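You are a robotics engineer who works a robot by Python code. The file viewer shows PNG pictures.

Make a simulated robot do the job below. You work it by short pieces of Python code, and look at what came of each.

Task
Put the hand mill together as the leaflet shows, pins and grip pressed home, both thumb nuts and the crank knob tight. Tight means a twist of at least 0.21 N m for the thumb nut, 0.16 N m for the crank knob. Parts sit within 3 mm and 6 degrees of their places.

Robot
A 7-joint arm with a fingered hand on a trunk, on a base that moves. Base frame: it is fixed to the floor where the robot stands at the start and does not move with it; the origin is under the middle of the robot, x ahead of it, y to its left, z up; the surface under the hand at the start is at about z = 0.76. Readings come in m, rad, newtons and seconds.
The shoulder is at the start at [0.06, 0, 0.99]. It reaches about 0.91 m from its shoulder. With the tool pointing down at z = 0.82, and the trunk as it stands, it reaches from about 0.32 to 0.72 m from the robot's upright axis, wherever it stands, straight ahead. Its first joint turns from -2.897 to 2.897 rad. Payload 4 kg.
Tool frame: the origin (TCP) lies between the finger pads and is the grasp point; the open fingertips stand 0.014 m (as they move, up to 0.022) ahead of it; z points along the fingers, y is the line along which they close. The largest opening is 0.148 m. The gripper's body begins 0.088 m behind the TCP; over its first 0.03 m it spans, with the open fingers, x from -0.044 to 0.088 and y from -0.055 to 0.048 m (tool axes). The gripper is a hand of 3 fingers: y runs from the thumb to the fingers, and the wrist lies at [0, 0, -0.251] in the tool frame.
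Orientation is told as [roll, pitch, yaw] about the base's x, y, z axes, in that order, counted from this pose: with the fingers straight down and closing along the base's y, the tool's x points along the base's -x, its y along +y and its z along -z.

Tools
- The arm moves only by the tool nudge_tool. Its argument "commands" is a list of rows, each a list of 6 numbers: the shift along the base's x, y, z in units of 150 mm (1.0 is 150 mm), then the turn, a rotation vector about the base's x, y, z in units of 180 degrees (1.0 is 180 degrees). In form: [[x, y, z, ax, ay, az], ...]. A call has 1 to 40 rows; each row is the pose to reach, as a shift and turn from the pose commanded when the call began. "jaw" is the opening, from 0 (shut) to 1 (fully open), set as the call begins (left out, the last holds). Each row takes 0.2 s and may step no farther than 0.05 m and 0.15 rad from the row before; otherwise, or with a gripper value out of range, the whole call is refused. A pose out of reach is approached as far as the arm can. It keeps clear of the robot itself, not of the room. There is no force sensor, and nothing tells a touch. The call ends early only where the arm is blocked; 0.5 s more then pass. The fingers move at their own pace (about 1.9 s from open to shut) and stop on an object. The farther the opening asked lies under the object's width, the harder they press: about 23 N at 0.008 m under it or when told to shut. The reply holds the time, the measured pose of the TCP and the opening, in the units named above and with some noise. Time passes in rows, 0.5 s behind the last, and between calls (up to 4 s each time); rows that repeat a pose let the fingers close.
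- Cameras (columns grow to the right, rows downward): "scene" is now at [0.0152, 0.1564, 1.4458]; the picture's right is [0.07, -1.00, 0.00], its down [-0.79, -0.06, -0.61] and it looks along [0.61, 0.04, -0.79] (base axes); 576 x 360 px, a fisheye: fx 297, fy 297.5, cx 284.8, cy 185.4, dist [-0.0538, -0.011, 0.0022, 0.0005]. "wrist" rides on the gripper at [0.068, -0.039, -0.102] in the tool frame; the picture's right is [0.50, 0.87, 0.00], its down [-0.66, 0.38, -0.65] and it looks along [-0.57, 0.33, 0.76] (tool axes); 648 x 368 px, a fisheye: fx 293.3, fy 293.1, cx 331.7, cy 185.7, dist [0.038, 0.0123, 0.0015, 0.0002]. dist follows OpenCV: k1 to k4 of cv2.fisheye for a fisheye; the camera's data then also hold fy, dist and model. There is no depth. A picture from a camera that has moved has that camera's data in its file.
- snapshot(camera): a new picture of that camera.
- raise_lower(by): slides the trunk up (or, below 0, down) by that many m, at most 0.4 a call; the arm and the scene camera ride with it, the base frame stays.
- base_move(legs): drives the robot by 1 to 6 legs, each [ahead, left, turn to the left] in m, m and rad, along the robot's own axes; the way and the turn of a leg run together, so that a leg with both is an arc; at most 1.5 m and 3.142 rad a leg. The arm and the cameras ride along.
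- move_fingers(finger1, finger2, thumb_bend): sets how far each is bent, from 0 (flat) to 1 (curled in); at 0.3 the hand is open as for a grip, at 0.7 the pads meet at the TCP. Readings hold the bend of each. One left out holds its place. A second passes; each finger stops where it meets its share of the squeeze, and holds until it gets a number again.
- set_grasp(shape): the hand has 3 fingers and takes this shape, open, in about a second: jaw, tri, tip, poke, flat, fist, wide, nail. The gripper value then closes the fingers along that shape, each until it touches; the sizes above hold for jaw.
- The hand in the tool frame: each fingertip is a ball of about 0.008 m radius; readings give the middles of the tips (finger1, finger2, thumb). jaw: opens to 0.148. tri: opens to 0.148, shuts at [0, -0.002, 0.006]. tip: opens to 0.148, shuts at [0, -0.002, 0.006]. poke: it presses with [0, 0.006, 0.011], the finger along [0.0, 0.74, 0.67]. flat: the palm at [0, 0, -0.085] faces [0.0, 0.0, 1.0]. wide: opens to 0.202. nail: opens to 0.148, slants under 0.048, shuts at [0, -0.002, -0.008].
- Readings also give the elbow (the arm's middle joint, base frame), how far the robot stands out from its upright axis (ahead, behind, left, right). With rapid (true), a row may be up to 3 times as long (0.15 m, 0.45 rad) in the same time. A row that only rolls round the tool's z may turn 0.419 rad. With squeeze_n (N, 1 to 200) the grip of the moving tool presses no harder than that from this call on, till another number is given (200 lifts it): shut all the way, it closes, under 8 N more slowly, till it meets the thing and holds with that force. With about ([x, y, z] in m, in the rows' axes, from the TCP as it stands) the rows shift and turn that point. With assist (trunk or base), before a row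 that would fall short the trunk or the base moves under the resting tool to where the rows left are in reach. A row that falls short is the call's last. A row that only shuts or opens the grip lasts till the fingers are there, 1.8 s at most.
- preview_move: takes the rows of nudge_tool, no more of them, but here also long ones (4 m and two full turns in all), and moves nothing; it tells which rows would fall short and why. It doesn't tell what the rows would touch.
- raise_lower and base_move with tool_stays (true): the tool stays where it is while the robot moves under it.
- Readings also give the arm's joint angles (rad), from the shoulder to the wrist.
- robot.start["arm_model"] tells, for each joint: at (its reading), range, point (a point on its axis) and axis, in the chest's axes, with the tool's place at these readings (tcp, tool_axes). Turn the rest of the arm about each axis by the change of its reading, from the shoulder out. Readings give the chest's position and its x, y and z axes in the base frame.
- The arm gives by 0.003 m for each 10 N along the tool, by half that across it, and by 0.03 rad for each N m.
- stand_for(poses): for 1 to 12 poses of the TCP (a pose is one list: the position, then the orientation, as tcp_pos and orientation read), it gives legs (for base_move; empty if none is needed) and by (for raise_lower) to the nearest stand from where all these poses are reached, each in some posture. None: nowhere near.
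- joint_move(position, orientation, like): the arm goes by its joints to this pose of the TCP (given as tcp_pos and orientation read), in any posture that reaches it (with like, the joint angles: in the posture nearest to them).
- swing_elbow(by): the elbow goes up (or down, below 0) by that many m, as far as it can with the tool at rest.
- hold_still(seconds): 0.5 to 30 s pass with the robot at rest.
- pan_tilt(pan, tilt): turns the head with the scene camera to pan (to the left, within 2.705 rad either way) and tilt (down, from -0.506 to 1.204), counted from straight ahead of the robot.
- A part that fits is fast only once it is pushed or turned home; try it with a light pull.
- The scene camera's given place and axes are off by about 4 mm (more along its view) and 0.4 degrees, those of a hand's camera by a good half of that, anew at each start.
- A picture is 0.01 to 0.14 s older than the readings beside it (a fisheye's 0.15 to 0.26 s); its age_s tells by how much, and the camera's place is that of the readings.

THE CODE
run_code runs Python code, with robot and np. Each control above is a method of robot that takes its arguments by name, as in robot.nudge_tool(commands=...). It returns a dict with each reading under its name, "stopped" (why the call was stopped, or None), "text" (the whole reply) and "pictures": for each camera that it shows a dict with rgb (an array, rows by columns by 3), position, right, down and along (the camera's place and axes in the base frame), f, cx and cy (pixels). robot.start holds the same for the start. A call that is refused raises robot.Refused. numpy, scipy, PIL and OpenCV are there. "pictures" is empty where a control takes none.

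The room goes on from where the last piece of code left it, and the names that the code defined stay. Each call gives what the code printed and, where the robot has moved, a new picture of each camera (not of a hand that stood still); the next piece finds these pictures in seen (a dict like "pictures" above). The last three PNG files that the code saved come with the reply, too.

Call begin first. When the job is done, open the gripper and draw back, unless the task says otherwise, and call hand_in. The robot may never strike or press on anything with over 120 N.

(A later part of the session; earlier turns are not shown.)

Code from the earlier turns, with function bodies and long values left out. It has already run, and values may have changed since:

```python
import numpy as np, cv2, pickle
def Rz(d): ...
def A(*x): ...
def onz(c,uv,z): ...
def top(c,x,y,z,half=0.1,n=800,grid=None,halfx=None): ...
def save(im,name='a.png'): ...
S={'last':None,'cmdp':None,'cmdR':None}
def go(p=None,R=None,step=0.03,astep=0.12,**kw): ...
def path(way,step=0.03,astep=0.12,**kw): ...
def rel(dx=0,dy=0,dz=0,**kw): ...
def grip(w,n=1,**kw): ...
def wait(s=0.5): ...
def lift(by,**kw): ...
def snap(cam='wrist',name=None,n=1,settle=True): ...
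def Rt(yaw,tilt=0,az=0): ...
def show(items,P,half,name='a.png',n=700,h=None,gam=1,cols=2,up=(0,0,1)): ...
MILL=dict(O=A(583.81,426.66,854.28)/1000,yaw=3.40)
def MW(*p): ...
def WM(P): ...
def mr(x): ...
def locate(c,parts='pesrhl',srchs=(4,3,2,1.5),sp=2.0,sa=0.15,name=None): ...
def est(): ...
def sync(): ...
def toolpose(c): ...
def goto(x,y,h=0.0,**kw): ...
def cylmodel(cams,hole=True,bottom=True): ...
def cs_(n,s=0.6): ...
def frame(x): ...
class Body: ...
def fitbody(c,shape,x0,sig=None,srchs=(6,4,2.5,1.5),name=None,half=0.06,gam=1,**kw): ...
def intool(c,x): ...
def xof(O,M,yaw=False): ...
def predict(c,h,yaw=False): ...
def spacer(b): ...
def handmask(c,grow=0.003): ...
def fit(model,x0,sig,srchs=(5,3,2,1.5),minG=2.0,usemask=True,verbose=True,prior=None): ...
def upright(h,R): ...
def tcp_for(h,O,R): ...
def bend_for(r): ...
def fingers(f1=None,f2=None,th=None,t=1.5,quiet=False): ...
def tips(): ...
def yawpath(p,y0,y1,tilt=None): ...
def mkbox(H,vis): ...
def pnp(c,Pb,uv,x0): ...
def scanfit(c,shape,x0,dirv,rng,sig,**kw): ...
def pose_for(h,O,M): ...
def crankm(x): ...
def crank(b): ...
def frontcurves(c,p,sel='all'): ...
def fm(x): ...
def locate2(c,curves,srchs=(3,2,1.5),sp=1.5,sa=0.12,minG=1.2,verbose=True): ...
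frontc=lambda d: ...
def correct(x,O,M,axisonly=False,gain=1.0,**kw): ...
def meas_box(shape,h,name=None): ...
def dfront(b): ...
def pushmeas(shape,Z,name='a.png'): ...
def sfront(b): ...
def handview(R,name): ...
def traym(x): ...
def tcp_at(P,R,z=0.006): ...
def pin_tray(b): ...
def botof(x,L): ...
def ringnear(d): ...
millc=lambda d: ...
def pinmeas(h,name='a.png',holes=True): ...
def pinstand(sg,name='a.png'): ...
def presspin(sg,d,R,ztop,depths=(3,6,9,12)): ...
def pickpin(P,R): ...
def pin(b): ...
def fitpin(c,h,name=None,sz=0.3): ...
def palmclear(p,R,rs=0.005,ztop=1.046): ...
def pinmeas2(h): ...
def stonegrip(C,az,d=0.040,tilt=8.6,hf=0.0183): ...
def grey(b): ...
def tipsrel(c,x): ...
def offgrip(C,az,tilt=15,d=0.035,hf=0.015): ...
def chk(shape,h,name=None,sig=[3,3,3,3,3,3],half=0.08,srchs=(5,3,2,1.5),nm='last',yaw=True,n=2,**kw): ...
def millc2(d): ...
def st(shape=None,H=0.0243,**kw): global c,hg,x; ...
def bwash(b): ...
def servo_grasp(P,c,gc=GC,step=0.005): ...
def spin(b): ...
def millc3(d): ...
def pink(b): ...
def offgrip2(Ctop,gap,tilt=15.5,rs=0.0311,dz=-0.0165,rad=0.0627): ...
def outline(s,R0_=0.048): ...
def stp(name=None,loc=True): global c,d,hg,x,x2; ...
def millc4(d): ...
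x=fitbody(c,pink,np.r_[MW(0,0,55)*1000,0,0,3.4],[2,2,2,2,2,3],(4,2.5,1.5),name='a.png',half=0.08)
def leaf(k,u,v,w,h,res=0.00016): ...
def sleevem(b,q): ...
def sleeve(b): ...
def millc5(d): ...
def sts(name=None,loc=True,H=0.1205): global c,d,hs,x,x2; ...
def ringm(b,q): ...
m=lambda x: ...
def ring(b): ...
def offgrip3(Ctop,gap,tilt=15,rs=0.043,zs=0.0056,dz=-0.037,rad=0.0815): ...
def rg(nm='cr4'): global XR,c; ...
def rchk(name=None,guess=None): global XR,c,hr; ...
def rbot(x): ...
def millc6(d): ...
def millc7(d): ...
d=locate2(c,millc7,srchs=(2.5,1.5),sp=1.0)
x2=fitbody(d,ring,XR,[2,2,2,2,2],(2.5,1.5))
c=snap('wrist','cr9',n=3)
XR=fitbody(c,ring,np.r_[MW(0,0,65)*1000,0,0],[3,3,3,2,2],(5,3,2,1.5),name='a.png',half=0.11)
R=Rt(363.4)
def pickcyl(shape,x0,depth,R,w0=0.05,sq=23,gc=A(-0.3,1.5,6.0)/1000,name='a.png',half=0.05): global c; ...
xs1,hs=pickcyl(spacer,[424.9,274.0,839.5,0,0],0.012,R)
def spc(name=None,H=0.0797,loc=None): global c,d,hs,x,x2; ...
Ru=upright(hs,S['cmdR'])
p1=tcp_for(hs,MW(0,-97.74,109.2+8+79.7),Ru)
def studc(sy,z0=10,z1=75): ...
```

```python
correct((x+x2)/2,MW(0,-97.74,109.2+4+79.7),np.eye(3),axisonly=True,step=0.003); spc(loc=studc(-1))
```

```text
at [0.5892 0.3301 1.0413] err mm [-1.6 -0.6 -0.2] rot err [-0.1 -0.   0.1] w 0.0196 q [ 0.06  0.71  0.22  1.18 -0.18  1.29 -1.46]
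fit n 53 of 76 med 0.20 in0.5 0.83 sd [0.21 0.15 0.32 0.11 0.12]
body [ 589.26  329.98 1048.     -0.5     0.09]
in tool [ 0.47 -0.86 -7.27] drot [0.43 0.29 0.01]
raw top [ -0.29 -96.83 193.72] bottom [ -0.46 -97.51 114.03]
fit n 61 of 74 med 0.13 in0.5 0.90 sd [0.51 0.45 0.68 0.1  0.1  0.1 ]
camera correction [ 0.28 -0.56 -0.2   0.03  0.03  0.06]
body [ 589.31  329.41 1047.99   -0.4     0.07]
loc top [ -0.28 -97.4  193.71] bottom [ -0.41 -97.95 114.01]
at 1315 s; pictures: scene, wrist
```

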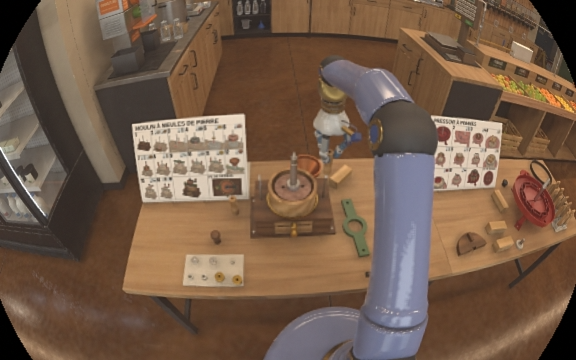

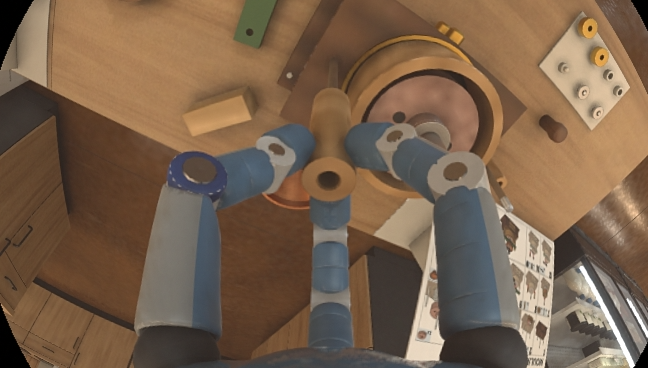

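```python
def lower_spacer():
    z0=hs[0][2]
    rel(0.0003,0,-0.011,step=0.002); spc()
    ok=lambda: abs(hs[0][2]-z0)<0.0012 and abs(S['last']['tcp_pos'][2]-S['cmdp'][2])<0.003
    if not ok(): return print('check')
    rel(0,0,-0.03,step=0.005); spc()
    if not ok(): return print('check')
    rel(0,0,-(WM(x[:3]/1000)[2]-79.7-6)/1000,step=0.007); spc()
    if not ok(): return print('check')
    rel(0,0,-(WM(x[:3]/1000)[2]-79.7+0.5)/1000,step=0.002); spc('a.png')
lower_spacer()
```

```text
at [0.5914 0.3303 1.031 ] err mm [ 0.3 -0.4  0.5] rot err [-0.1 -0.   0.1] w 0.0195 q [ 0.06  0.72  0.22  1.2  -0.19  1.27 -1.46]
fit n 51 of 76 med 0.17 in0.5 0.82 sd [0.22 0.16 0.33 0.11 0.12]
body [ 590.96  329.67 1037.91   -0.45    0.12]
in tool [ 0.58 -0.97 -7.42] drot [-0.06 -0.01 -0.02]
raw top [  1.39 -97.25 183.63] bottom [  1.18 -97.87 103.94]
at [0.5916 0.3303 1.0002] err mm [ 0.5 -0.4 -0.3] rot err [-0.1 -0.   0.1] w 0.0195 q [ 0.06  0.75  0.21  1.24 -0.2   1.19 -1.45]
fit n 53 of 76 med 0.17 in0.5 0.85 sd [0.21 0.15 0.32 0.1  0.12]
body [ 590.54  330.18 1007.96   -0.62    0.41]
in tool [ 0.59 -0.94 -7.42] drot [0.14 0.31 0.03]
raw top [  0.99 -96.7  153.68] bottom [  0.37 -97.53  73.99]
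at [0.5894 0.3309 0.9347] err mm [-1.7  0.2  2.2] rot err [-0.1 -0.   0.1] w 0.0198 q [ 0.05  0.83  0.2   1.31 -0.22  1.05 -1.43]
fit n 48 of 76 med 0.13 in0.5 0.88 sd [0.23 0.16 0.37 0.11 0.12]
body [589.28 329.76 940.99  -0.14  -0.47]
in tool [ 1.05 -1.32 -7.07] drot [-0.47 -0.95  0.04]
raw top [ -0.29 -97.05  86.71] bottom [  0.36 -97.28   7.02]
at [0.5896 0.3313 0.9278] err mm [-1.5  0.6  2.8] rot err [-0.1 -0.1  0.1] w 0.0201 q [ 0.05  0.84  0.2   1.31 -0.22  1.03 -1.43]
fit n 48 of 76 med 0.18 in0.5 0.88 sd [0.25 0.17 0.39 0.11 0.13]
body [589.47 329.99 934.42  -0.39  -0.55]
in tool [ 0.87 -1.03 -7.25] drot [0.33 0.06 0.04]
raw top [ -0.08 -96.84  80.14] bottom [  0.65 -97.42   0.45]
at 1323 s; pictures: scene, wrist, a.png
```

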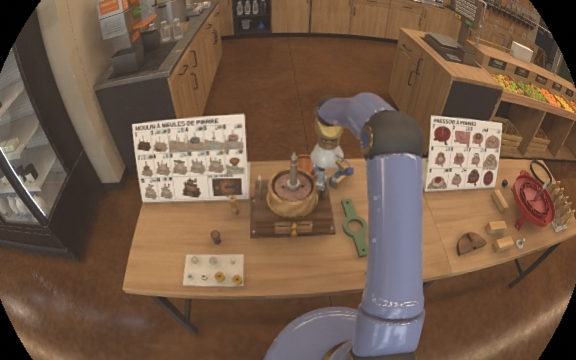

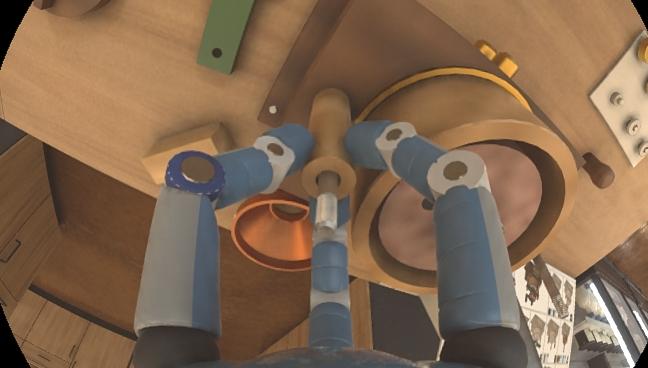

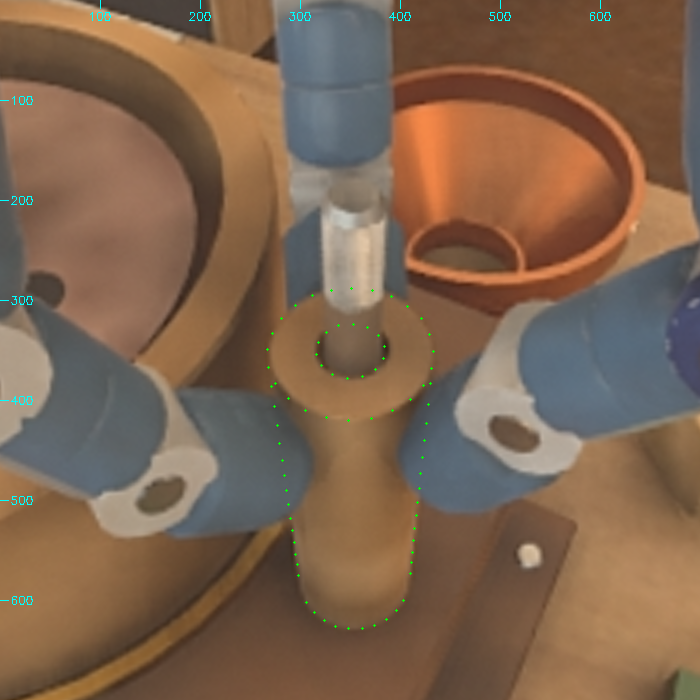

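```python
grip(0.032); wait(0.3)
rel(0,0,0.06,step=0.01)
c=snap('wrist','sp1done',n=2); x=fitbody(c,spacer,np.r_[MW(0,-97.74,79.7)*1000,0,0],[1,1,1,.5,.5],(3,2,1.5)); print(WM(x[:3]/1000))
go(A(0.46,0.33,1.09),Rt(340)); 
goto(0.0,0.49); grip(0.05)
R=Rt(303.4)
path([(A(0.56,0.63,1.05),R),(A(0.6006,0.6242,0.885),R)])
xs2,hs=pickcyl(spacer,[600.6,624.2,839.5,0,0],0.012,R)
```

```text
at [0.5896 0.3304 0.9257] err mm [-1.5 -0.3  0.7] rot err [-0.1 -0.1  0.1] w 0.0324 q [ 0.05  0.84  0.2   1.31 -0.22  1.03 -1.43]
Traceback (most recent call last):
  File "code199", line 1, in <module>
    grip(0.032); wait(0.3)
                 ~~~~^^^^^
Refused: 0.3 is not a number from 0.5 to 30
at 1324 s; pictures: scene, wrist
```

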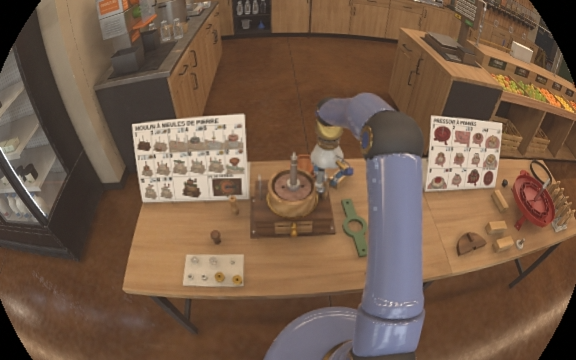

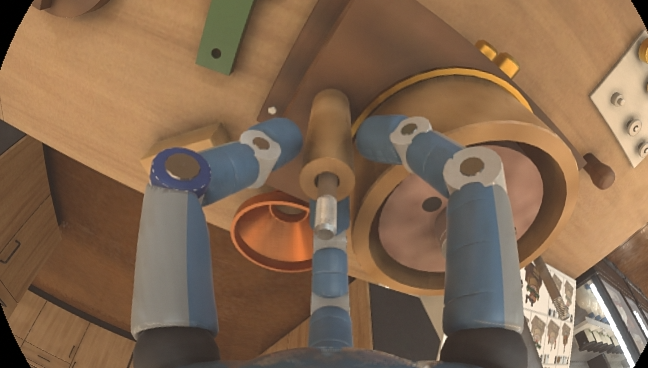

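```python
rel(0,0,0.065,step=0.01)
c=snap('wrist','sp1done',n=2); x=fitbody(c,spacer,np.r_[MW(0,-97.74,79.7)*1000,0,0],[1,1,1,.5,.5],(3,2,1.5)); print(WM(x[:3]/1000))
go(A(0.46,0.33,1.09),Rt(340)); 
goto(0.0,0.49); grip(0.05)
R=Rt(303.4)
path([(A(0.56,0.63,1.05),R),(A(0.6006,0.6242,0.885),R)])
xs2,hs=pickcyl(spacer,[600.6,624.2,839.5,0,0],0.012,R)
```

```text
at [0.5915 0.331  0.9895] err mm [ 0.4  0.3 -0.5] rot err [-0.1 -0.1  0.1] w 0.0324 q [ 0.06  0.76  0.22  1.26 -0.2   1.17 -1.44]
fit n 76 of 76 med 0.19 in0.5 0.86 sd [0.23 0.14 0.54 0.12 0.15]
body [589.68 329.42 934.72   0.11  -0.3 ]
[  0.0877 -97.4199  80.4356]
at [0.4578 0.3295 1.0931] err mm [-2.2 -0.5  3.1] rot err [ 0.2 -0.4 -0.2] w 0.0324 q [ 0.09  0.24  0.18  1.75 -0.05  1.14 -1.12]
t 1330.1 tcp [0.4892, 0.5193, 1.0922] rpy [  0.2  -0.2 -20. ] w 0.0324 bend [0.62, 0.62, 0.61] q [ 0.09  0.25  0.18  1.75 -0.05  1.15 -1.12] stop None
[0.0023, 0.4924, -0.0]
at [0.4895 0.5194 1.092 ] err mm [ 0.5 -0.4 -0. ] rot err [ 0.1 -0.1 -0. ] w 0.0516 q [ 0.09  0.25  0.18  1.75 -0.05  1.15 -1.12]
at [0.6008 0.6237 0.8848] err mm [ 0.2 -0.5 -0.2] rot err [ 0.1 -0.1  0.1] w 0.0514 q [-0.18  0.87  0.09  1.4  -0.09  0.88 -0.28]
fit n 17 of 76 med 0.33 in0.5 0.65 sd [0.33 0.24 0.63 0.19 0.18]
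body [600.78 624.11 839.68   0.01   0.05]
shift [ -1.37  -0.62 -50.15]
at [0.6006 0.6234 0.8354] err mm [ 1.4 -0.2  0.6] rot err [ 0.1 -0.1  0.1] w 0.0514 q [-0.18  0.96  0.09  1.39 -0.1   0.79 -0.28]
fit n 26 of 76 med 0.30 in0.5 0.69 sd [0.34 0.2  0.46 0.19 0.18]
body [600.88 624.04 840.09  -0.    -0.03]
shift [-1.61 -0.11 -0.82]
at [0.5993 0.6223 0.8348] err mm [ 1.7 -1.2  0.8] rot err [ 0.1 -0.1  0.1] w 0.0514 q [-0.18  0.96  0.09  1.4  -0.1   0.79 -0.28]
fit n 29 of 76 med 0.22 in0.5 0.72 sd [0.36 0.2  0.49 0.18 0.18]
body [600.61 624.65 839.87   0.01  -0.05]
in tool [ 0.6611  2.5484 -5.838 ]
at 1338 s; pictures: scene, wrist, a.png
```

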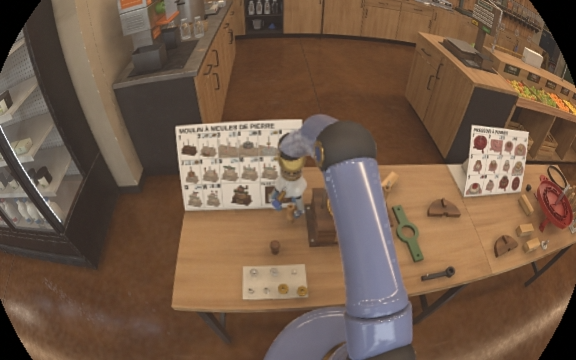

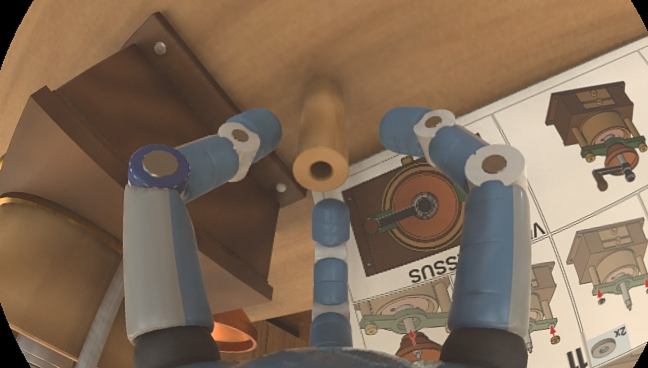

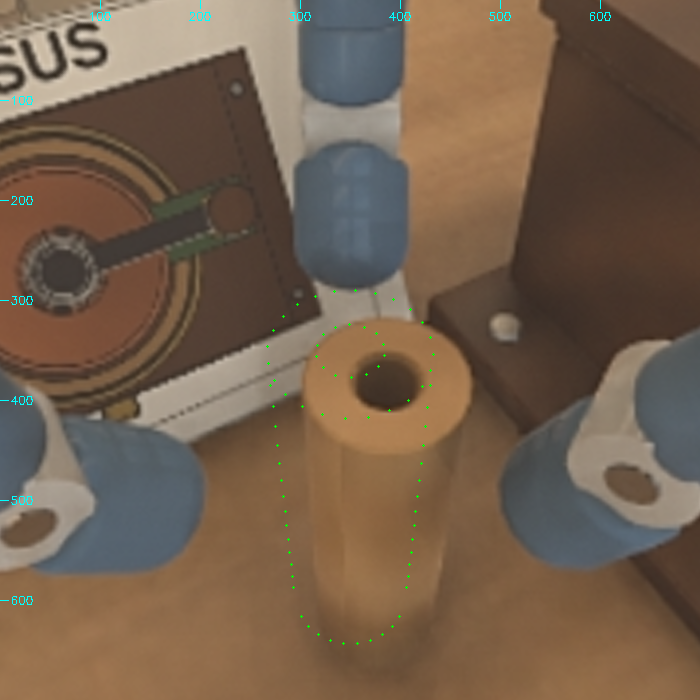

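```python
P0=onz(c,A(321,169),0.8395); print(P0)
xs2,hs=pickcyl(spacer,np.r_[P0*1000,0,0],0.012,R)
```

```text
[0.5924 0.6219 0.8395]
fit n 69 of 76 med 0.17 in0.5 0.83 sd [0.2  0.12 0.29 0.13 0.15]
body [592.71 621.54 839.99  -0.09  -0.07]
shift [-7.56 -1.74 -0.04]
at [0.5912 0.6208 0.8334] err mm [ 1.1 -0.9 -0.6] rot err [ 0.1 -0.1  0.1] w 0.0514 q [-0.18  0.94  0.09  1.44 -0.1   0.77 -0.27]
fit n 67 of 76 med 0.20 in0.5 0.85 sd [0.22 0.12 0.28 0.12 0.16]
body [592.75 621.34 839.49  -0.07  -0.16]
in tool [-0.5482  1.0524 -6.0592]
at 1340 s; pictures: scene, wrist, a.png
```

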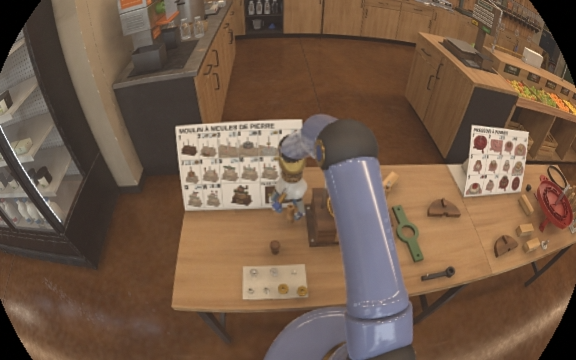

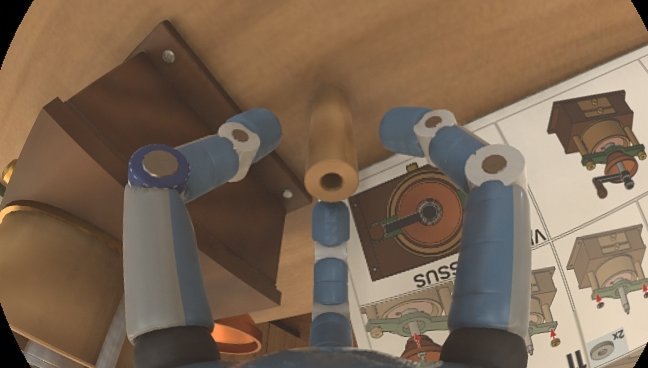

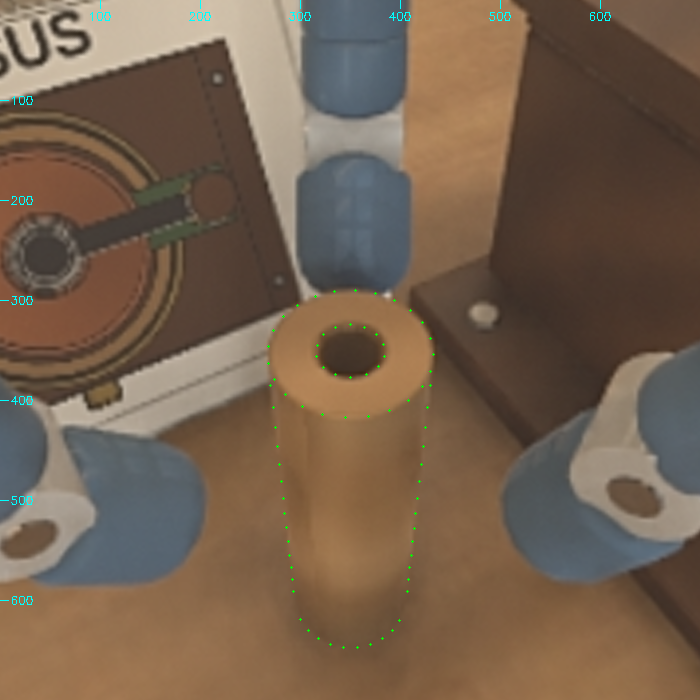

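```python
grip(0.030,squeeze_n=15); grip(0.0,n=2); wait(0.5); tips()
rel(0,0,0.02,step=0.005); spc()
go(A(0.585,0.62,1.055),step=0.025); spc()
Ru=upright(hs,S['cmdR']); p1=tcp_for(hs,MW(0,97.74,109.2+8+79.7),Ru)
path([(p1+A(0,0,0.01),Ru),(p1,Ru,0.005)],step=0.025)
spc(loc=studc(1))
correct((x+x2)/2,MW(0,97.74,109.2+4+79.7),np.eye(3),axisonly=True,step=0.003); spc(loc=studc(1))
show([(d,studc(1)(d)+spacer(Body(d,*frame(x2))))],MW(0,97,80),0.12,'b.png',1000)
```

```text
at [0.5912 0.6208 0.8335] err mm [ 1.1 -0.9 -0.5] rot err [ 0.1 -0.1  0.1] w 0.029 q [-0.18  0.94  0.09  1.44 -0.1   0.77 -0.27]
at [0.5912 0.6208 0.8334] err mm [ 1.1 -0.9 -0.6] rot err [ 0.1 -0.1  0.1] w 0.0187 q [-0.18  0.94  0.09  1.44 -0.1   0.77 -0.27]
bend [0.65, 0.66, 0.65] r [17.4 16.  16.2] z [4.8 5.6 4.4] w 0.0188
at [0.5922 0.6222 0.8532] err mm [ 2.1  0.5 -0.8] rot err [ 0.1 -0.1  0.1] w 0.0188 q [-0.18  0.9   0.09  1.44 -0.1   0.8  -0.27]
fit n 48 of 76 med 0.18 in0.5 0.79 sd [0.26 0.14 0.34 0.14 0.16]
body [592.47 623.95 860.19  -0.71  -0.9 ]
in tool [ 0.75  0.97 -6.85] drot [-0.24 -0.95  0.04]
raw top [ 20.34 196.43   5.91] bottom [ 21.53 195.37 -73.77]
at [0.5858 0.6216 1.0566] err mm [0.8 1.6 1.6] rot err [ 0.1 -0.1  0.1] w 0.0189 q [-0.17  0.61  0.12  1.31 -0.07  1.23 -0.3 ]
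fit n 49 of 76 med 0.21 in0.5 0.76 sd [0.26 0.15 0.34 0.11 0.14]
body [ 586.28  621.94 1062.87   -0.86   -0.19]
in tool [ 0.97  1.3  -7.22] drot [0.63 0.26 0.04]
raw top [ 14.04 194.79 208.59] bottom [ 14.23 193.58 128.89]
at [0.5785 0.524  1.0441] err mm [1.1 1.2 0.2] rot err [-0.1  0.  -0.1] w 0.019 q [ 0.01  0.55  0.1   1.44 -0.04  1.16 -0.49]
fit n 51 of 76 med 0.18 in0.5 0.75 sd [0.25 0.14 0.35 0.11 0.13]
body [ 579.33  525.73 1051.58   -0.32    0.25]
in tool [ 1.07  1.49 -7.38] drot [ 0.18 -0.01 -0.18]
raw top [  1.4   99.16 197.3 ] bottom [  1.03  98.74 117.6 ]
fit n 57 of 74 med 0.17 in0.5 0.95 sd [0.53 0.44 0.71 0.1  0.1  0.12]
camera correction [-0.57  0.46 -0.06  0.02  0.06 -0.09]
body [ 578.58  526.08 1051.42   -0.27    0.29]
loc top [  0.68  99.56 197.14] bottom [  0.26  99.21 117.44]
at [0.5763 0.5215 1.0395] err mm [-0.2  0.3 -0.1] rot err [-0.  -0.1 -0.1] w 0.019 q [ 0.02  0.54  0.1   1.47 -0.04  1.13 -0.5 ]
fit n 53 of 76 med 0.17 in0.5 0.83 sd [0.24 0.14 0.32 0.1  0.13]
body [ 576.94  524.16 1046.85    0.26   -0.24]
in tool [ 0.98  1.49 -7.26] drot [ 0.    0.05 -0.05]
raw top [ -1.07  97.74 192.57] bottom [ -0.72  98.08 112.87]
fit n 58 of 74 med 0.15 in0.5 0.90 sd [0.53 0.45 0.7  0.1  0.1  0.11]
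camera correction [-0.08 -0.49 -0.53 -0.07  0.03 -0.11]
body [ 576.64  523.46 1046.45    0.17   -0.24]
loc top [ -1.41  97.05 192.17] bottom [ -1.06  97.26 112.47]
at 1351 s; pictures: scene, wrist, b.png
```

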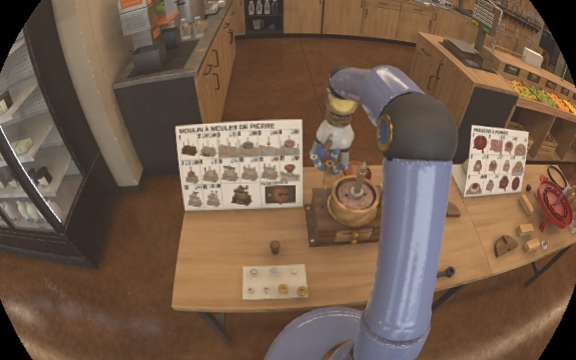

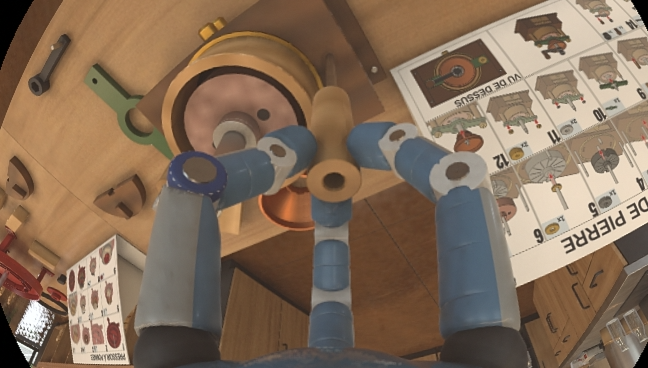

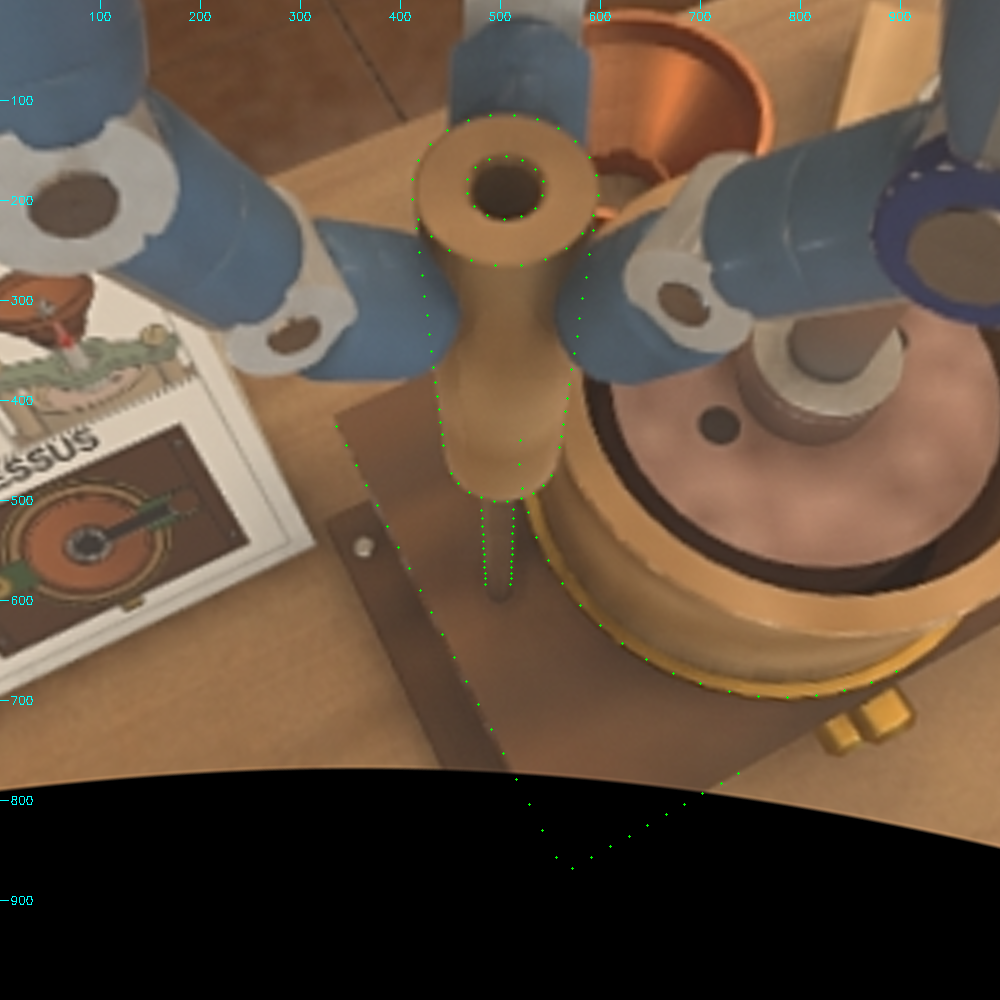

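```python
rel(0.0005,0.0002,0,step=0.002)
lower_spacer()
```

```text
at [0.5779 0.5213 1.0402] err mm [ 0.9 -0.1  0.6] rot err [-0.  -0.1 -0.1] w 0.0195 q [ 0.02  0.54  0.1   1.46 -0.04  1.13 -0.5 ]
at [0.5775 0.5214 1.0286] err mm [ 0.2  0.  -0. ] rot err [-0.  -0.1 -0.1] w 0.0198 q [ 0.02  0.56  0.1   1.48 -0.04  1.1  -0.5 ]
fit n 53 of 76 med 0.14 in0.5 0.79 sd [0.24 0.13 0.31 0.1  0.12]
body [ 577.75  524.05 1035.82    0.25   -0.04]
in tool [ 1.15  1.53 -7.37] drot [0.14 0.05 0.04]
raw top [ -0.27  97.58 181.54] bottom [ -0.2   97.92 101.84]
at [0.5783 0.5225 0.9978] err mm [ 1.   1.1 -0.8] rot err [-0.  -0.1 -0.1] w 0.0198 q [ 0.02  0.59  0.1   1.52 -0.04  1.03 -0.5 ]
fit n 53 of 76 med 0.17 in0.5 0.85 sd [0.24 0.14 0.32 0.1  0.13]
body [ 578.63  524.45 1005.47    0.44    0.23]
in tool [ 1.15  1.48 -7.43] drot [0.12 0.34 0.01]
raw top [  0.63  97.92 151.19] bottom [ 0.36 98.56 71.49]
at [0.5777 0.5217 0.9323] err mm [ 0.4  0.3 -0.8] rot err [-0.  -0.1 -0.1] w 0.0197 q [ 0.02  0.69  0.09  1.58 -0.05  0.87 -0.5 ]
fit n 53 of 76 med 0.17 in0.5 0.79 sd [0.26 0.15 0.34 0.11 0.13]
body [577.41 524.33 940.09  -0.3   -0.54]
in tool [ 2.07  1.32 -7.77] drot [-0.25 -1.06 -0.02]
raw top [-0.59 97.88 85.81] bottom [ 0.13 97.41  6.11]
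at [0.5781 0.5211 0.9273] err mm [ 0.8 -0.3  0.8] rot err [-0.  -0.1 -0.1] w 0.0194 q [ 0.02  0.7   0.09  1.58 -0.05  0.86 -0.49]
fit n 49 of 76 med 0.17 in0.5 0.80 sd [0.29 0.17 0.38 0.12 0.15]
body [577.88 524.49 935.25  -0.24  -0.81]
in tool [ 1.78  1.35 -8.  ] drot [-0.26  0.04  0.02]
raw top [-0.12 98.01 80.97] bottom [ 0.99 97.61  1.28]
at 1360 s; pictures: scene, wrist, a.png
```

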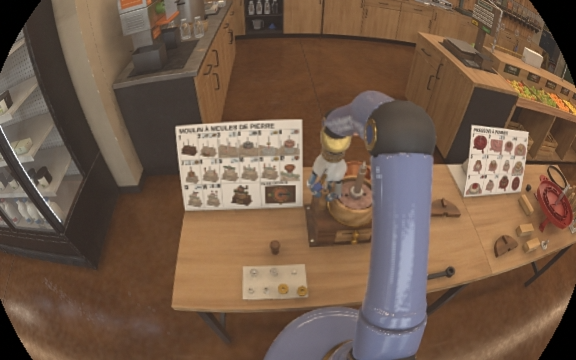

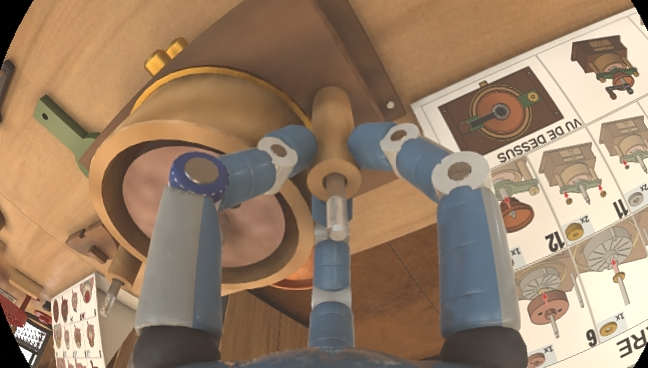

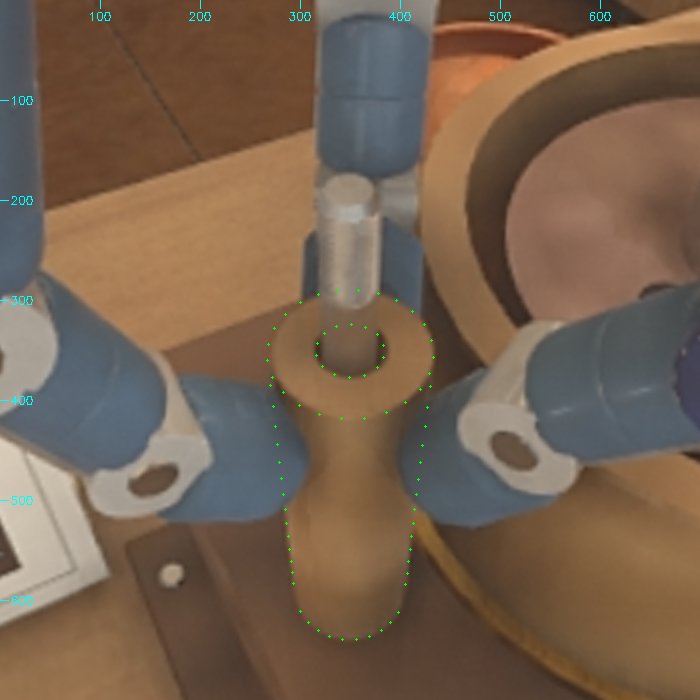

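```python
grip(0.032); wait(0.5)
rel(0,0,0.065,step=0.01)
c=snap('wrist','sp2done',n=2); x=fitbody(c,spacer,np.r_[MW(0,97.74,79.7)*1000,0,0],[1,1,1,.5,.5],(3,2,1.5)); print(WM(x[:3]/1000))
go(A(0.46,0.52,1.10),Rt(300))
goto(-0.02,0.27); lift(-0.06)
grip(0.09)
go(A(0.53,0.20,0.93),Rt(420-360+0) if False else Rt(400))
c1=snap('wrist','br1',n=3)
go(A(0.50,0.20,0.93),Rt(330))
c2=snap('wrist','br2',n=3)
save([top(k,0.533,0.216,0.7715,0.08,700,grid=0.02,halfx=0.13) for k in(c1,c2)],'a.png')
```

```text
at [0.5777 0.5228 0.9267] err mm [0.4 1.4 0.2] rot err [-0.  -0.1 -0.1] w 0.0329 q [ 0.02  0.7   0.09  1.58 -0.05  0.86 -0.49]
at [0.5782 0.5218 0.9917] err mm [0.9 0.4 0.2] rot err [-0.  -0.1 -0.1] w 0.0329 q [ 0.02  0.6   0.1   1.52 -0.04  1.01 -0.5 ]
fit n 73 of 76 med 0.17 in0.5 0.85 sd [0.25 0.13 0.53 0.11 0.15]
body [578.18 524.3  934.74  -0.23  -0.28]
[ 0.1727 97.7987 80.4551]
at [0.4626 0.5215 1.0998] err mm [ 2.6  1.5 -0.2] rot err [-0.1 -0.2 -0. ] w 0.0329 q [ 0.02  0.16  0.1   1.84 -0.02  1.14 -0.43]
t 1367.9 tcp [0.4395, 0.3024, 1.0999] rpy [ -0.1  -0.1 -59.9] w 0.0329 bend [0.62, 0.61, 0.61] q [ 0.02  0.16  0.1   1.84 -0.02  1.15 -0.43] stop None
[-0.0235, 0.2763, -0.001]
t 1369.7 tcp [0.4393, 0.3039, 1.04] rpy [ -0.1  -0.1 -59.9] w 0.0329 bend [0.62, 0.61, 0.61] q [ 0.02  0.16  0.11  1.83 -0.02  1.15 -0.43] stop None
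at [0.4392 0.302  1.0407] err mm [ 0.2 -2.2  1.1] rot err [ 0.  -0.1  0. ] w 0.0885 q [ 0.02  0.16  0.1   1.84 -0.02  1.15 -0.43]
at [0.5299 0.1986 0.9298] err mm [-0.1 -1.4 -0.2] rot err [ 0.1  0.1 -0. ] w 0.0885 q [ 0.38  0.57  0.31  1.62 -0.2   0.99 -2.27]
at [0.4993 0.1987 0.9304] err mm [-0.7 -1.3  0.4] rot err [-0.  -0.3 -0. ] w 0.0885 q [ 0.21  0.47  0.05  1.75 -0.03  0.92 -1.18]
at 1379 s; pictures: scene, wrist, a.png
```

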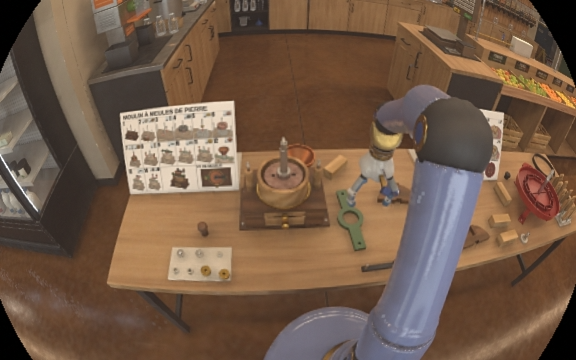

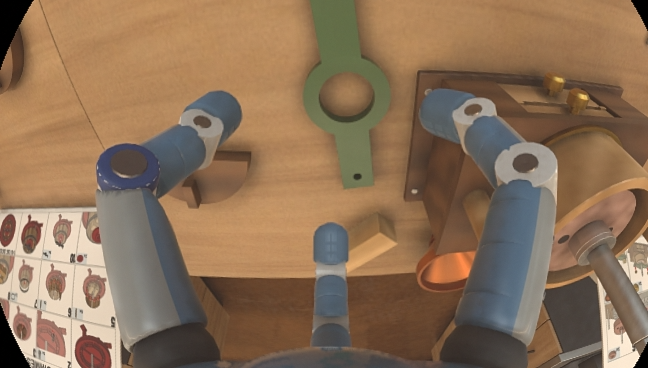

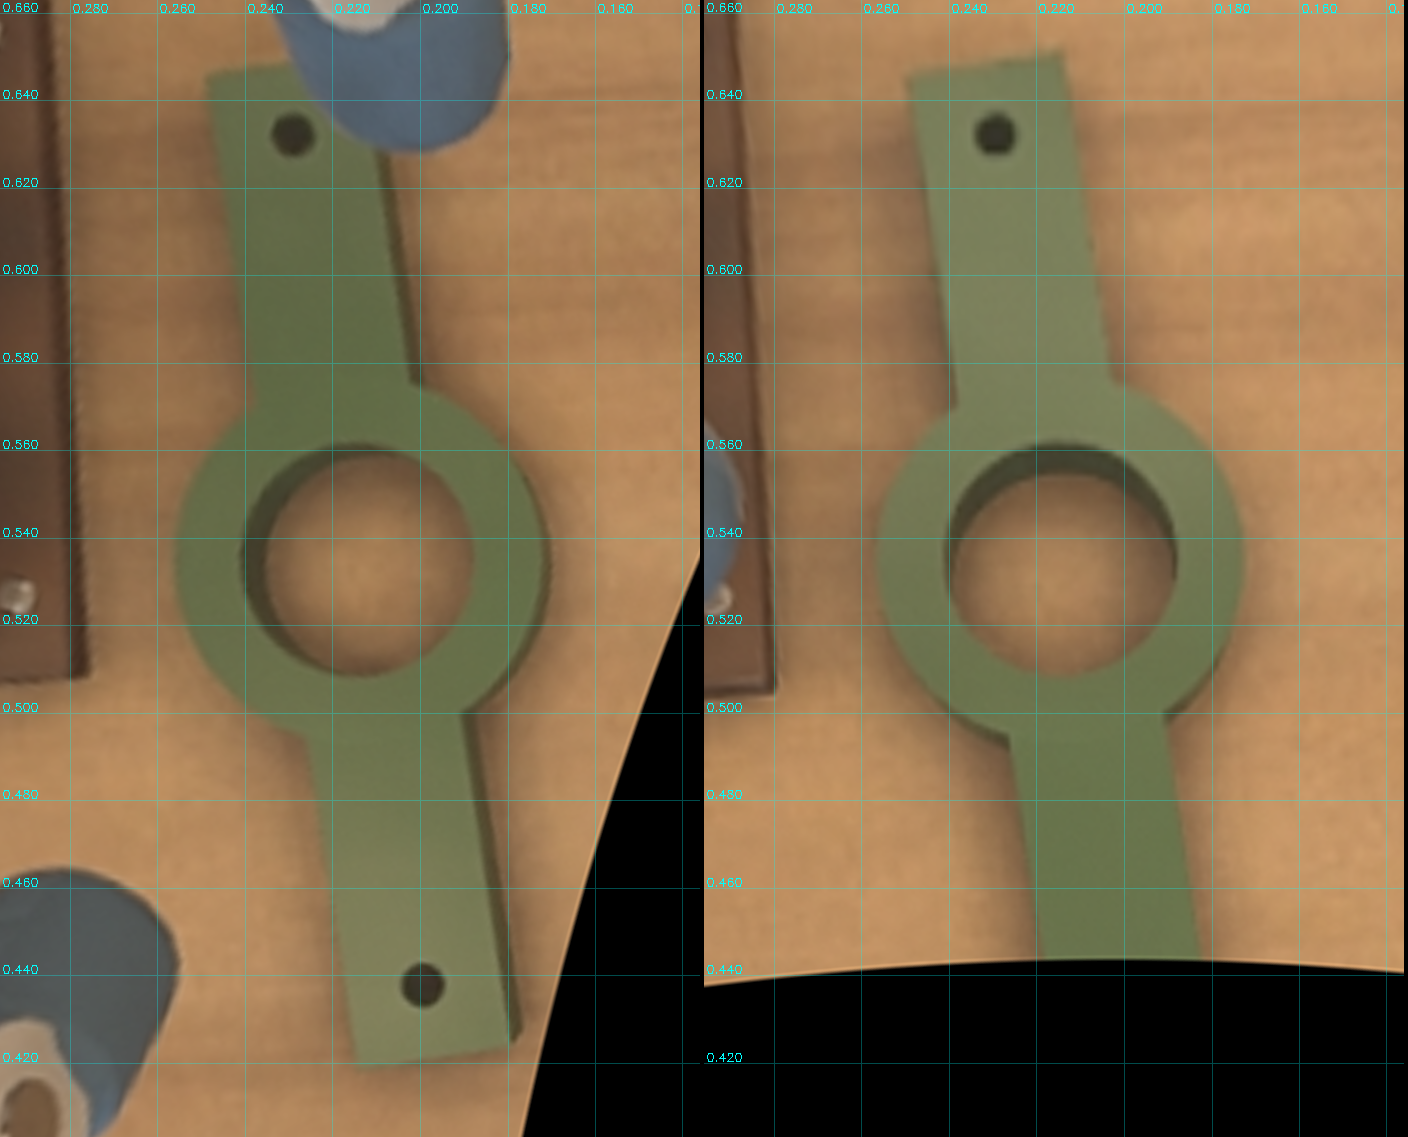

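```python
def bridgem(b,q,bottom=True):
    Ro,Ri,hw,L,hx,hr_,T=q
    a=np.degrees(np.arcsin(hw/Ro))+4; x0=np.sqrt(Ro**2-hw**2)+4
    cv=[b.arc(0,Ro,a,180-a,14),b.arc(0,Ro,180+a,360-a,14),b.circ(0,Ri,28)]
    for s in(1,-1):
        cv+=[b.circ(0,hr_,10,cx=s*hx),b.seg((s*L,-hw+3,0),(s*L,hw-3,0),5)]+[b.seg((s*x0,t*hw,0),(s*(L-3),t*hw,0),10) for t in(1,-1)]
    if bottom: cv+=[b.far(-T,Ri,50,12)]
    return cv
m=lambda x:[(k,bridgem(Body(k,*frame(x[:6])),x[6:])) for k in(c1,c2)]
xb=fit(m,[535.2,214.3,771.5,0,0,8.6,42,26.6,18,114,98,5,12],[3,3,3,.1,.1,3,2,2,2,2,2,1,3],(4,2.5,1.5)); print(np.round(xb,2),np.round(S['sd'],2))
show(m(xb),xb[:3]/1000,0.13,'a.png',740)
```

```text
fit n 248 of 276 med 0.11 in0.5 0.98 sd [0.08 0.06 0.21 0.09 0.08 0.04]
[535.15 214.4  771.44   0.01   0.03   8.7   42.03  26.72  17.9  115.18  98.35   4.84  13.43] [0.08 0.06 0.21 0.09 0.08 0.04 0.08 0.07 0.07 0.21 0.16 0.09 0.28]
at 1379 s; pictures: a.png
```

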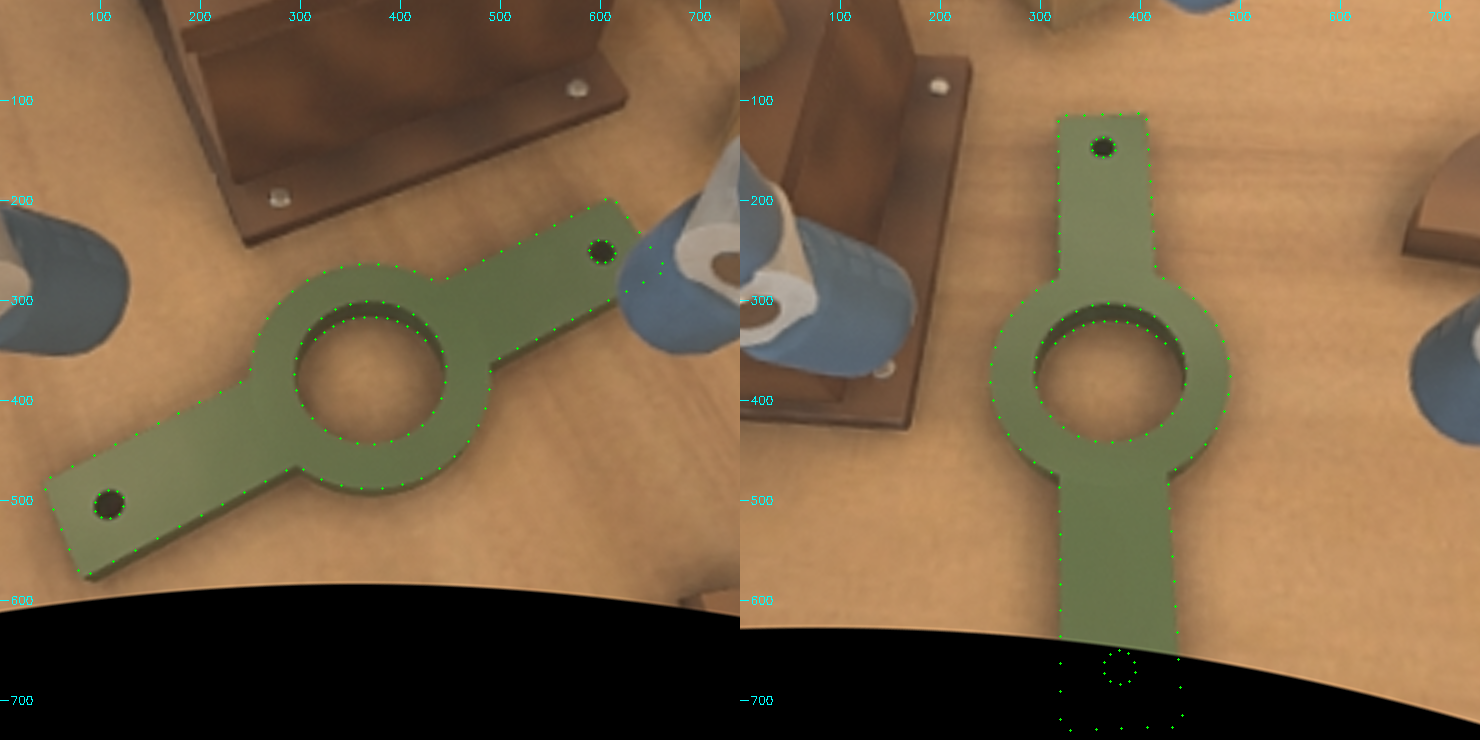

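```python
BQ=[41.8,26.55,17.8,114.5,97.74,4.8,13.5]
def bridge(b): return bridgem(b,BQ)
xb=fitbody([c1,c2],bridge,np.r_[xb[:2],773,0,0,8.7],[3,3,3,.2,.2,3],(4,2.5,1.5))
R=Rt(360+xb[5]); grip(0.112,squeeze_n=200)
GA=A(-0.3,1.5,6.0)/1000
go(A(xb[0],xb[1],768.3)/1000-R@GA+A(0,0,0.03),R)
c=snap('wrist','br3',n=2); xb=fitbody(c,bridge,xb,[3,3,1,.3,.3,3],(4,2.5,1.5))
servo_grasp(xb[:3]/1000+A(0,0,-0.002),c,GA,step=0.008)
c=snap('wrist','br3',n=2); xb=fitbody(c,bridge,xb,[3,3,1,.3,.3,3],(4,2.5,1.5),name='a.png',half=0.1); print(intool(c,xb)[0]*1000); tipsrel(c,xb)
```

```text
fit n 248 of 276 med 0.14 in0.5 0.97 sd [0.07 0.05 0.15 0.15 0.1  0.05]
body [534.95 214.22 772.14   0.18  -0.09   8.7 ]
at [0.4991 0.1989 0.9302] err mm [-0.9 -1.1  0.2] rot err [ 0.1 -0.2 -0. ] w 0.1079 q [ 0.21  0.47  0.05  1.75 -0.03  0.92 -1.18]
at [0.5335 0.2112 0.8034] err mm [-1.4 -1.5 -0.9] rot err [0.1 0.2 0.2] w 0.1079 q [ 0.27  0.78  0.19  1.67 -0.2   0.71 -1.7 ]
fit n 115 of 138 med 0.12 in0.5 0.96 sd [0.1  0.07 0.19 0.18 0.09 0.05]
body [534.62 213.73 772.16   0.05   0.11   8.67]
shift [  0.95   1.04 -27.32]
at [0.5355 0.2121 0.7768] err mm [-0.3 -1.6 -0.2] rot err [ 0.1  0.  -0.1] w 0.1079 q [ 0.26  0.84  0.18  1.66 -0.22  0.66 -1.69]
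fit n 115 of 138 med 0.11 in0.5 0.97 sd [0.08 0.06 0.13 0.15 0.07 0.04]
body [535.2  213.8  772.63   0.04   0.16   8.77]
[-0.1179  2.0322  3.7387]
tips radius [63.5 62.4 66.1] az [151.4  28.7 -90.3] z [-2.9 -1.8 -2.1]
at 1388 s; pictures: scene, wrist, a.png
```

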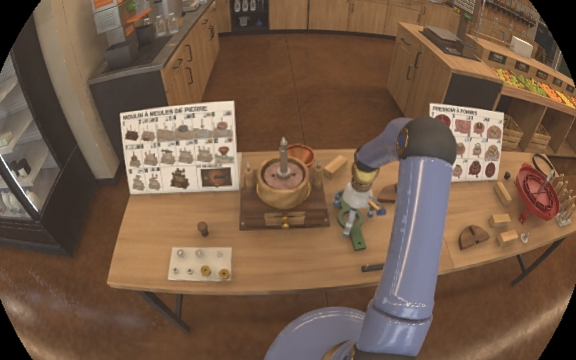

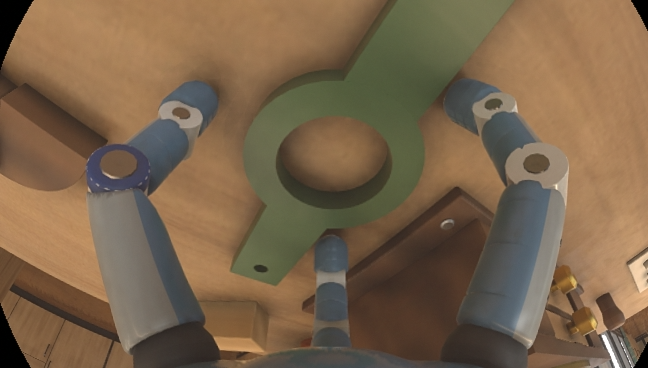

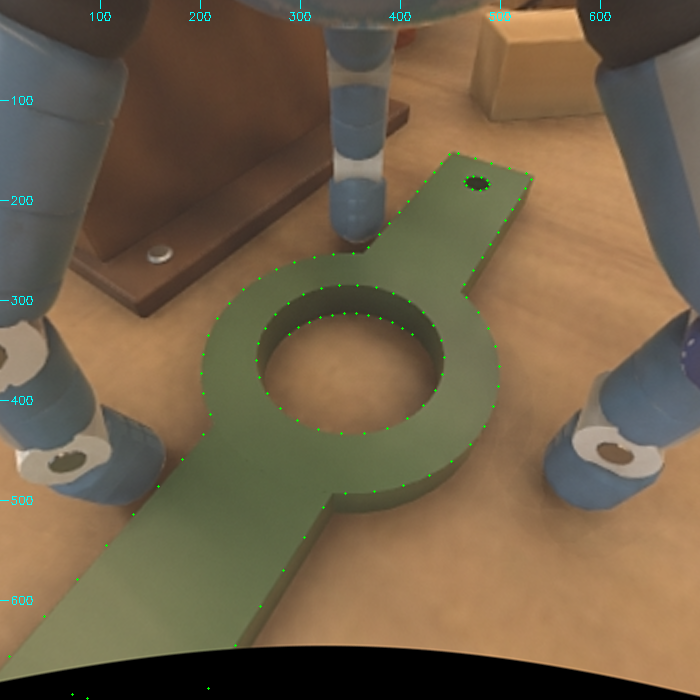

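```python
go(S['cmdp']+R@A(0,0.001,0)+A(0,0,-0.0026),step=0.002)
grip(0.09); grip(0.0,n=2); wait(1); tips()
hb=intool(c,xb)
def bchk(name=None,loc=None):
    global c,x,hb,d,x2
    c,x,hb=chk(bridge,hb,name=name,sig=[3,3,3,3,3,3],srchs=(6,4,2.5,1.5),half=0.11,n=3); x2=x
    def pr(t,x):
        O,M=frame(x); print(t,'centre',np.round(WM(O),2),'holes (underside)',[np.round(WM(O+M@A(s*0.09774,0,-0.0135)),2) for s in(1,-1)])
    pr('raw',x)
    if loc is not None:
        d=locate2(c,loc,srchs=(2.5,1.5),sp=1.0); x2=fitbody(d,bridge,x,[3,3,3,3,3,3],(2.5,1.5),verbose=False); pr('loc',x2)
bchk(); tipsrel(c,x)
rel(0,0,0.010,step=0.002); bchk('a.png'); tipsrel(c,x); tips()
```

```text
at [0.5365 0.2136 0.7747] err mm [ 0.8 -1.1  0.3] rot err [ 0.1  0.  -0.1] w 0.1079 q [ 0.26  0.85  0.18  1.66 -0.22  0.66 -1.68]
at [0.5364 0.2134 0.7749] err mm [ 0.7 -1.3  0.5] rot err [ 0.1  0.  -0.1] w 0.0889 q [ 0.26  0.85  0.18  1.66 -0.22  0.66 -1.68]
at [0.5363 0.2137 0.7747] err mm [ 0.6 -1.   0.3] rot err [ 0.1  0.1 -0.1] w 0.078 q [ 0.26  0.85  0.18  1.66 -0.22  0.66 -1.68]
bend [0.5, 0.5, 0.48] r [45.3 45.7 47.9] z [5.9 4.4 6. ] w 0.0778
fit n 103 of 138 med 0.10 in0.5 0.99 sd [0.1  0.06 0.15 0.17 0.07 0.04]
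body [536.21 212.65 773.15  -0.11   0.17   8.67]
in tool [-0.66 -1.43  1.32] drot [ 0.15 -0.    0.08]
raw centre [ -60.2  -210.81  -81.13] holes (underside) [array([  37.08, -201.86,  -94.95]), array([-157.57, -219.8 ,  -94.31])]
tips radius [46.6 45.9 48. ] az [148.3  33.5 -90.9] z [-4.6 -2.9 -5.2]
at [0.5345 0.2132 0.7843] err mm [-1.2 -1.5 -0.1] rot err [ 0.1  0.1 -0.1] w 0.0779 q [ 0.26  0.83  0.18  1.66 -0.21  0.67 -1.69]
fit n 100 of 138 med 0.14 in0.5 0.98 sd [0.11 0.07 0.16 0.2  0.08 0.05]
body [536.26 211.73 782.51  -0.09   0.28   8.45]
in tool [-0.69 -1.82  1.31] drot [-0.04  0.1   0.2 ]
raw centre [ -60.21 -211.73  -71.77] holes (underside) [array([  37.08, -203.14,  -85.77]), array([-157.64, -220.35,  -84.76])]
tips radius [46.  47.3 47.6] az [148.   33.3 -90.7] z [-4.3 -3.5 -5.1]
bend [0.5, 0.5, 0.48] r [44.4 46.9 49.4] z [5.5 5.  6.3] w 0.078
at 1394 s; pictures: scene, wrist, a.png
```

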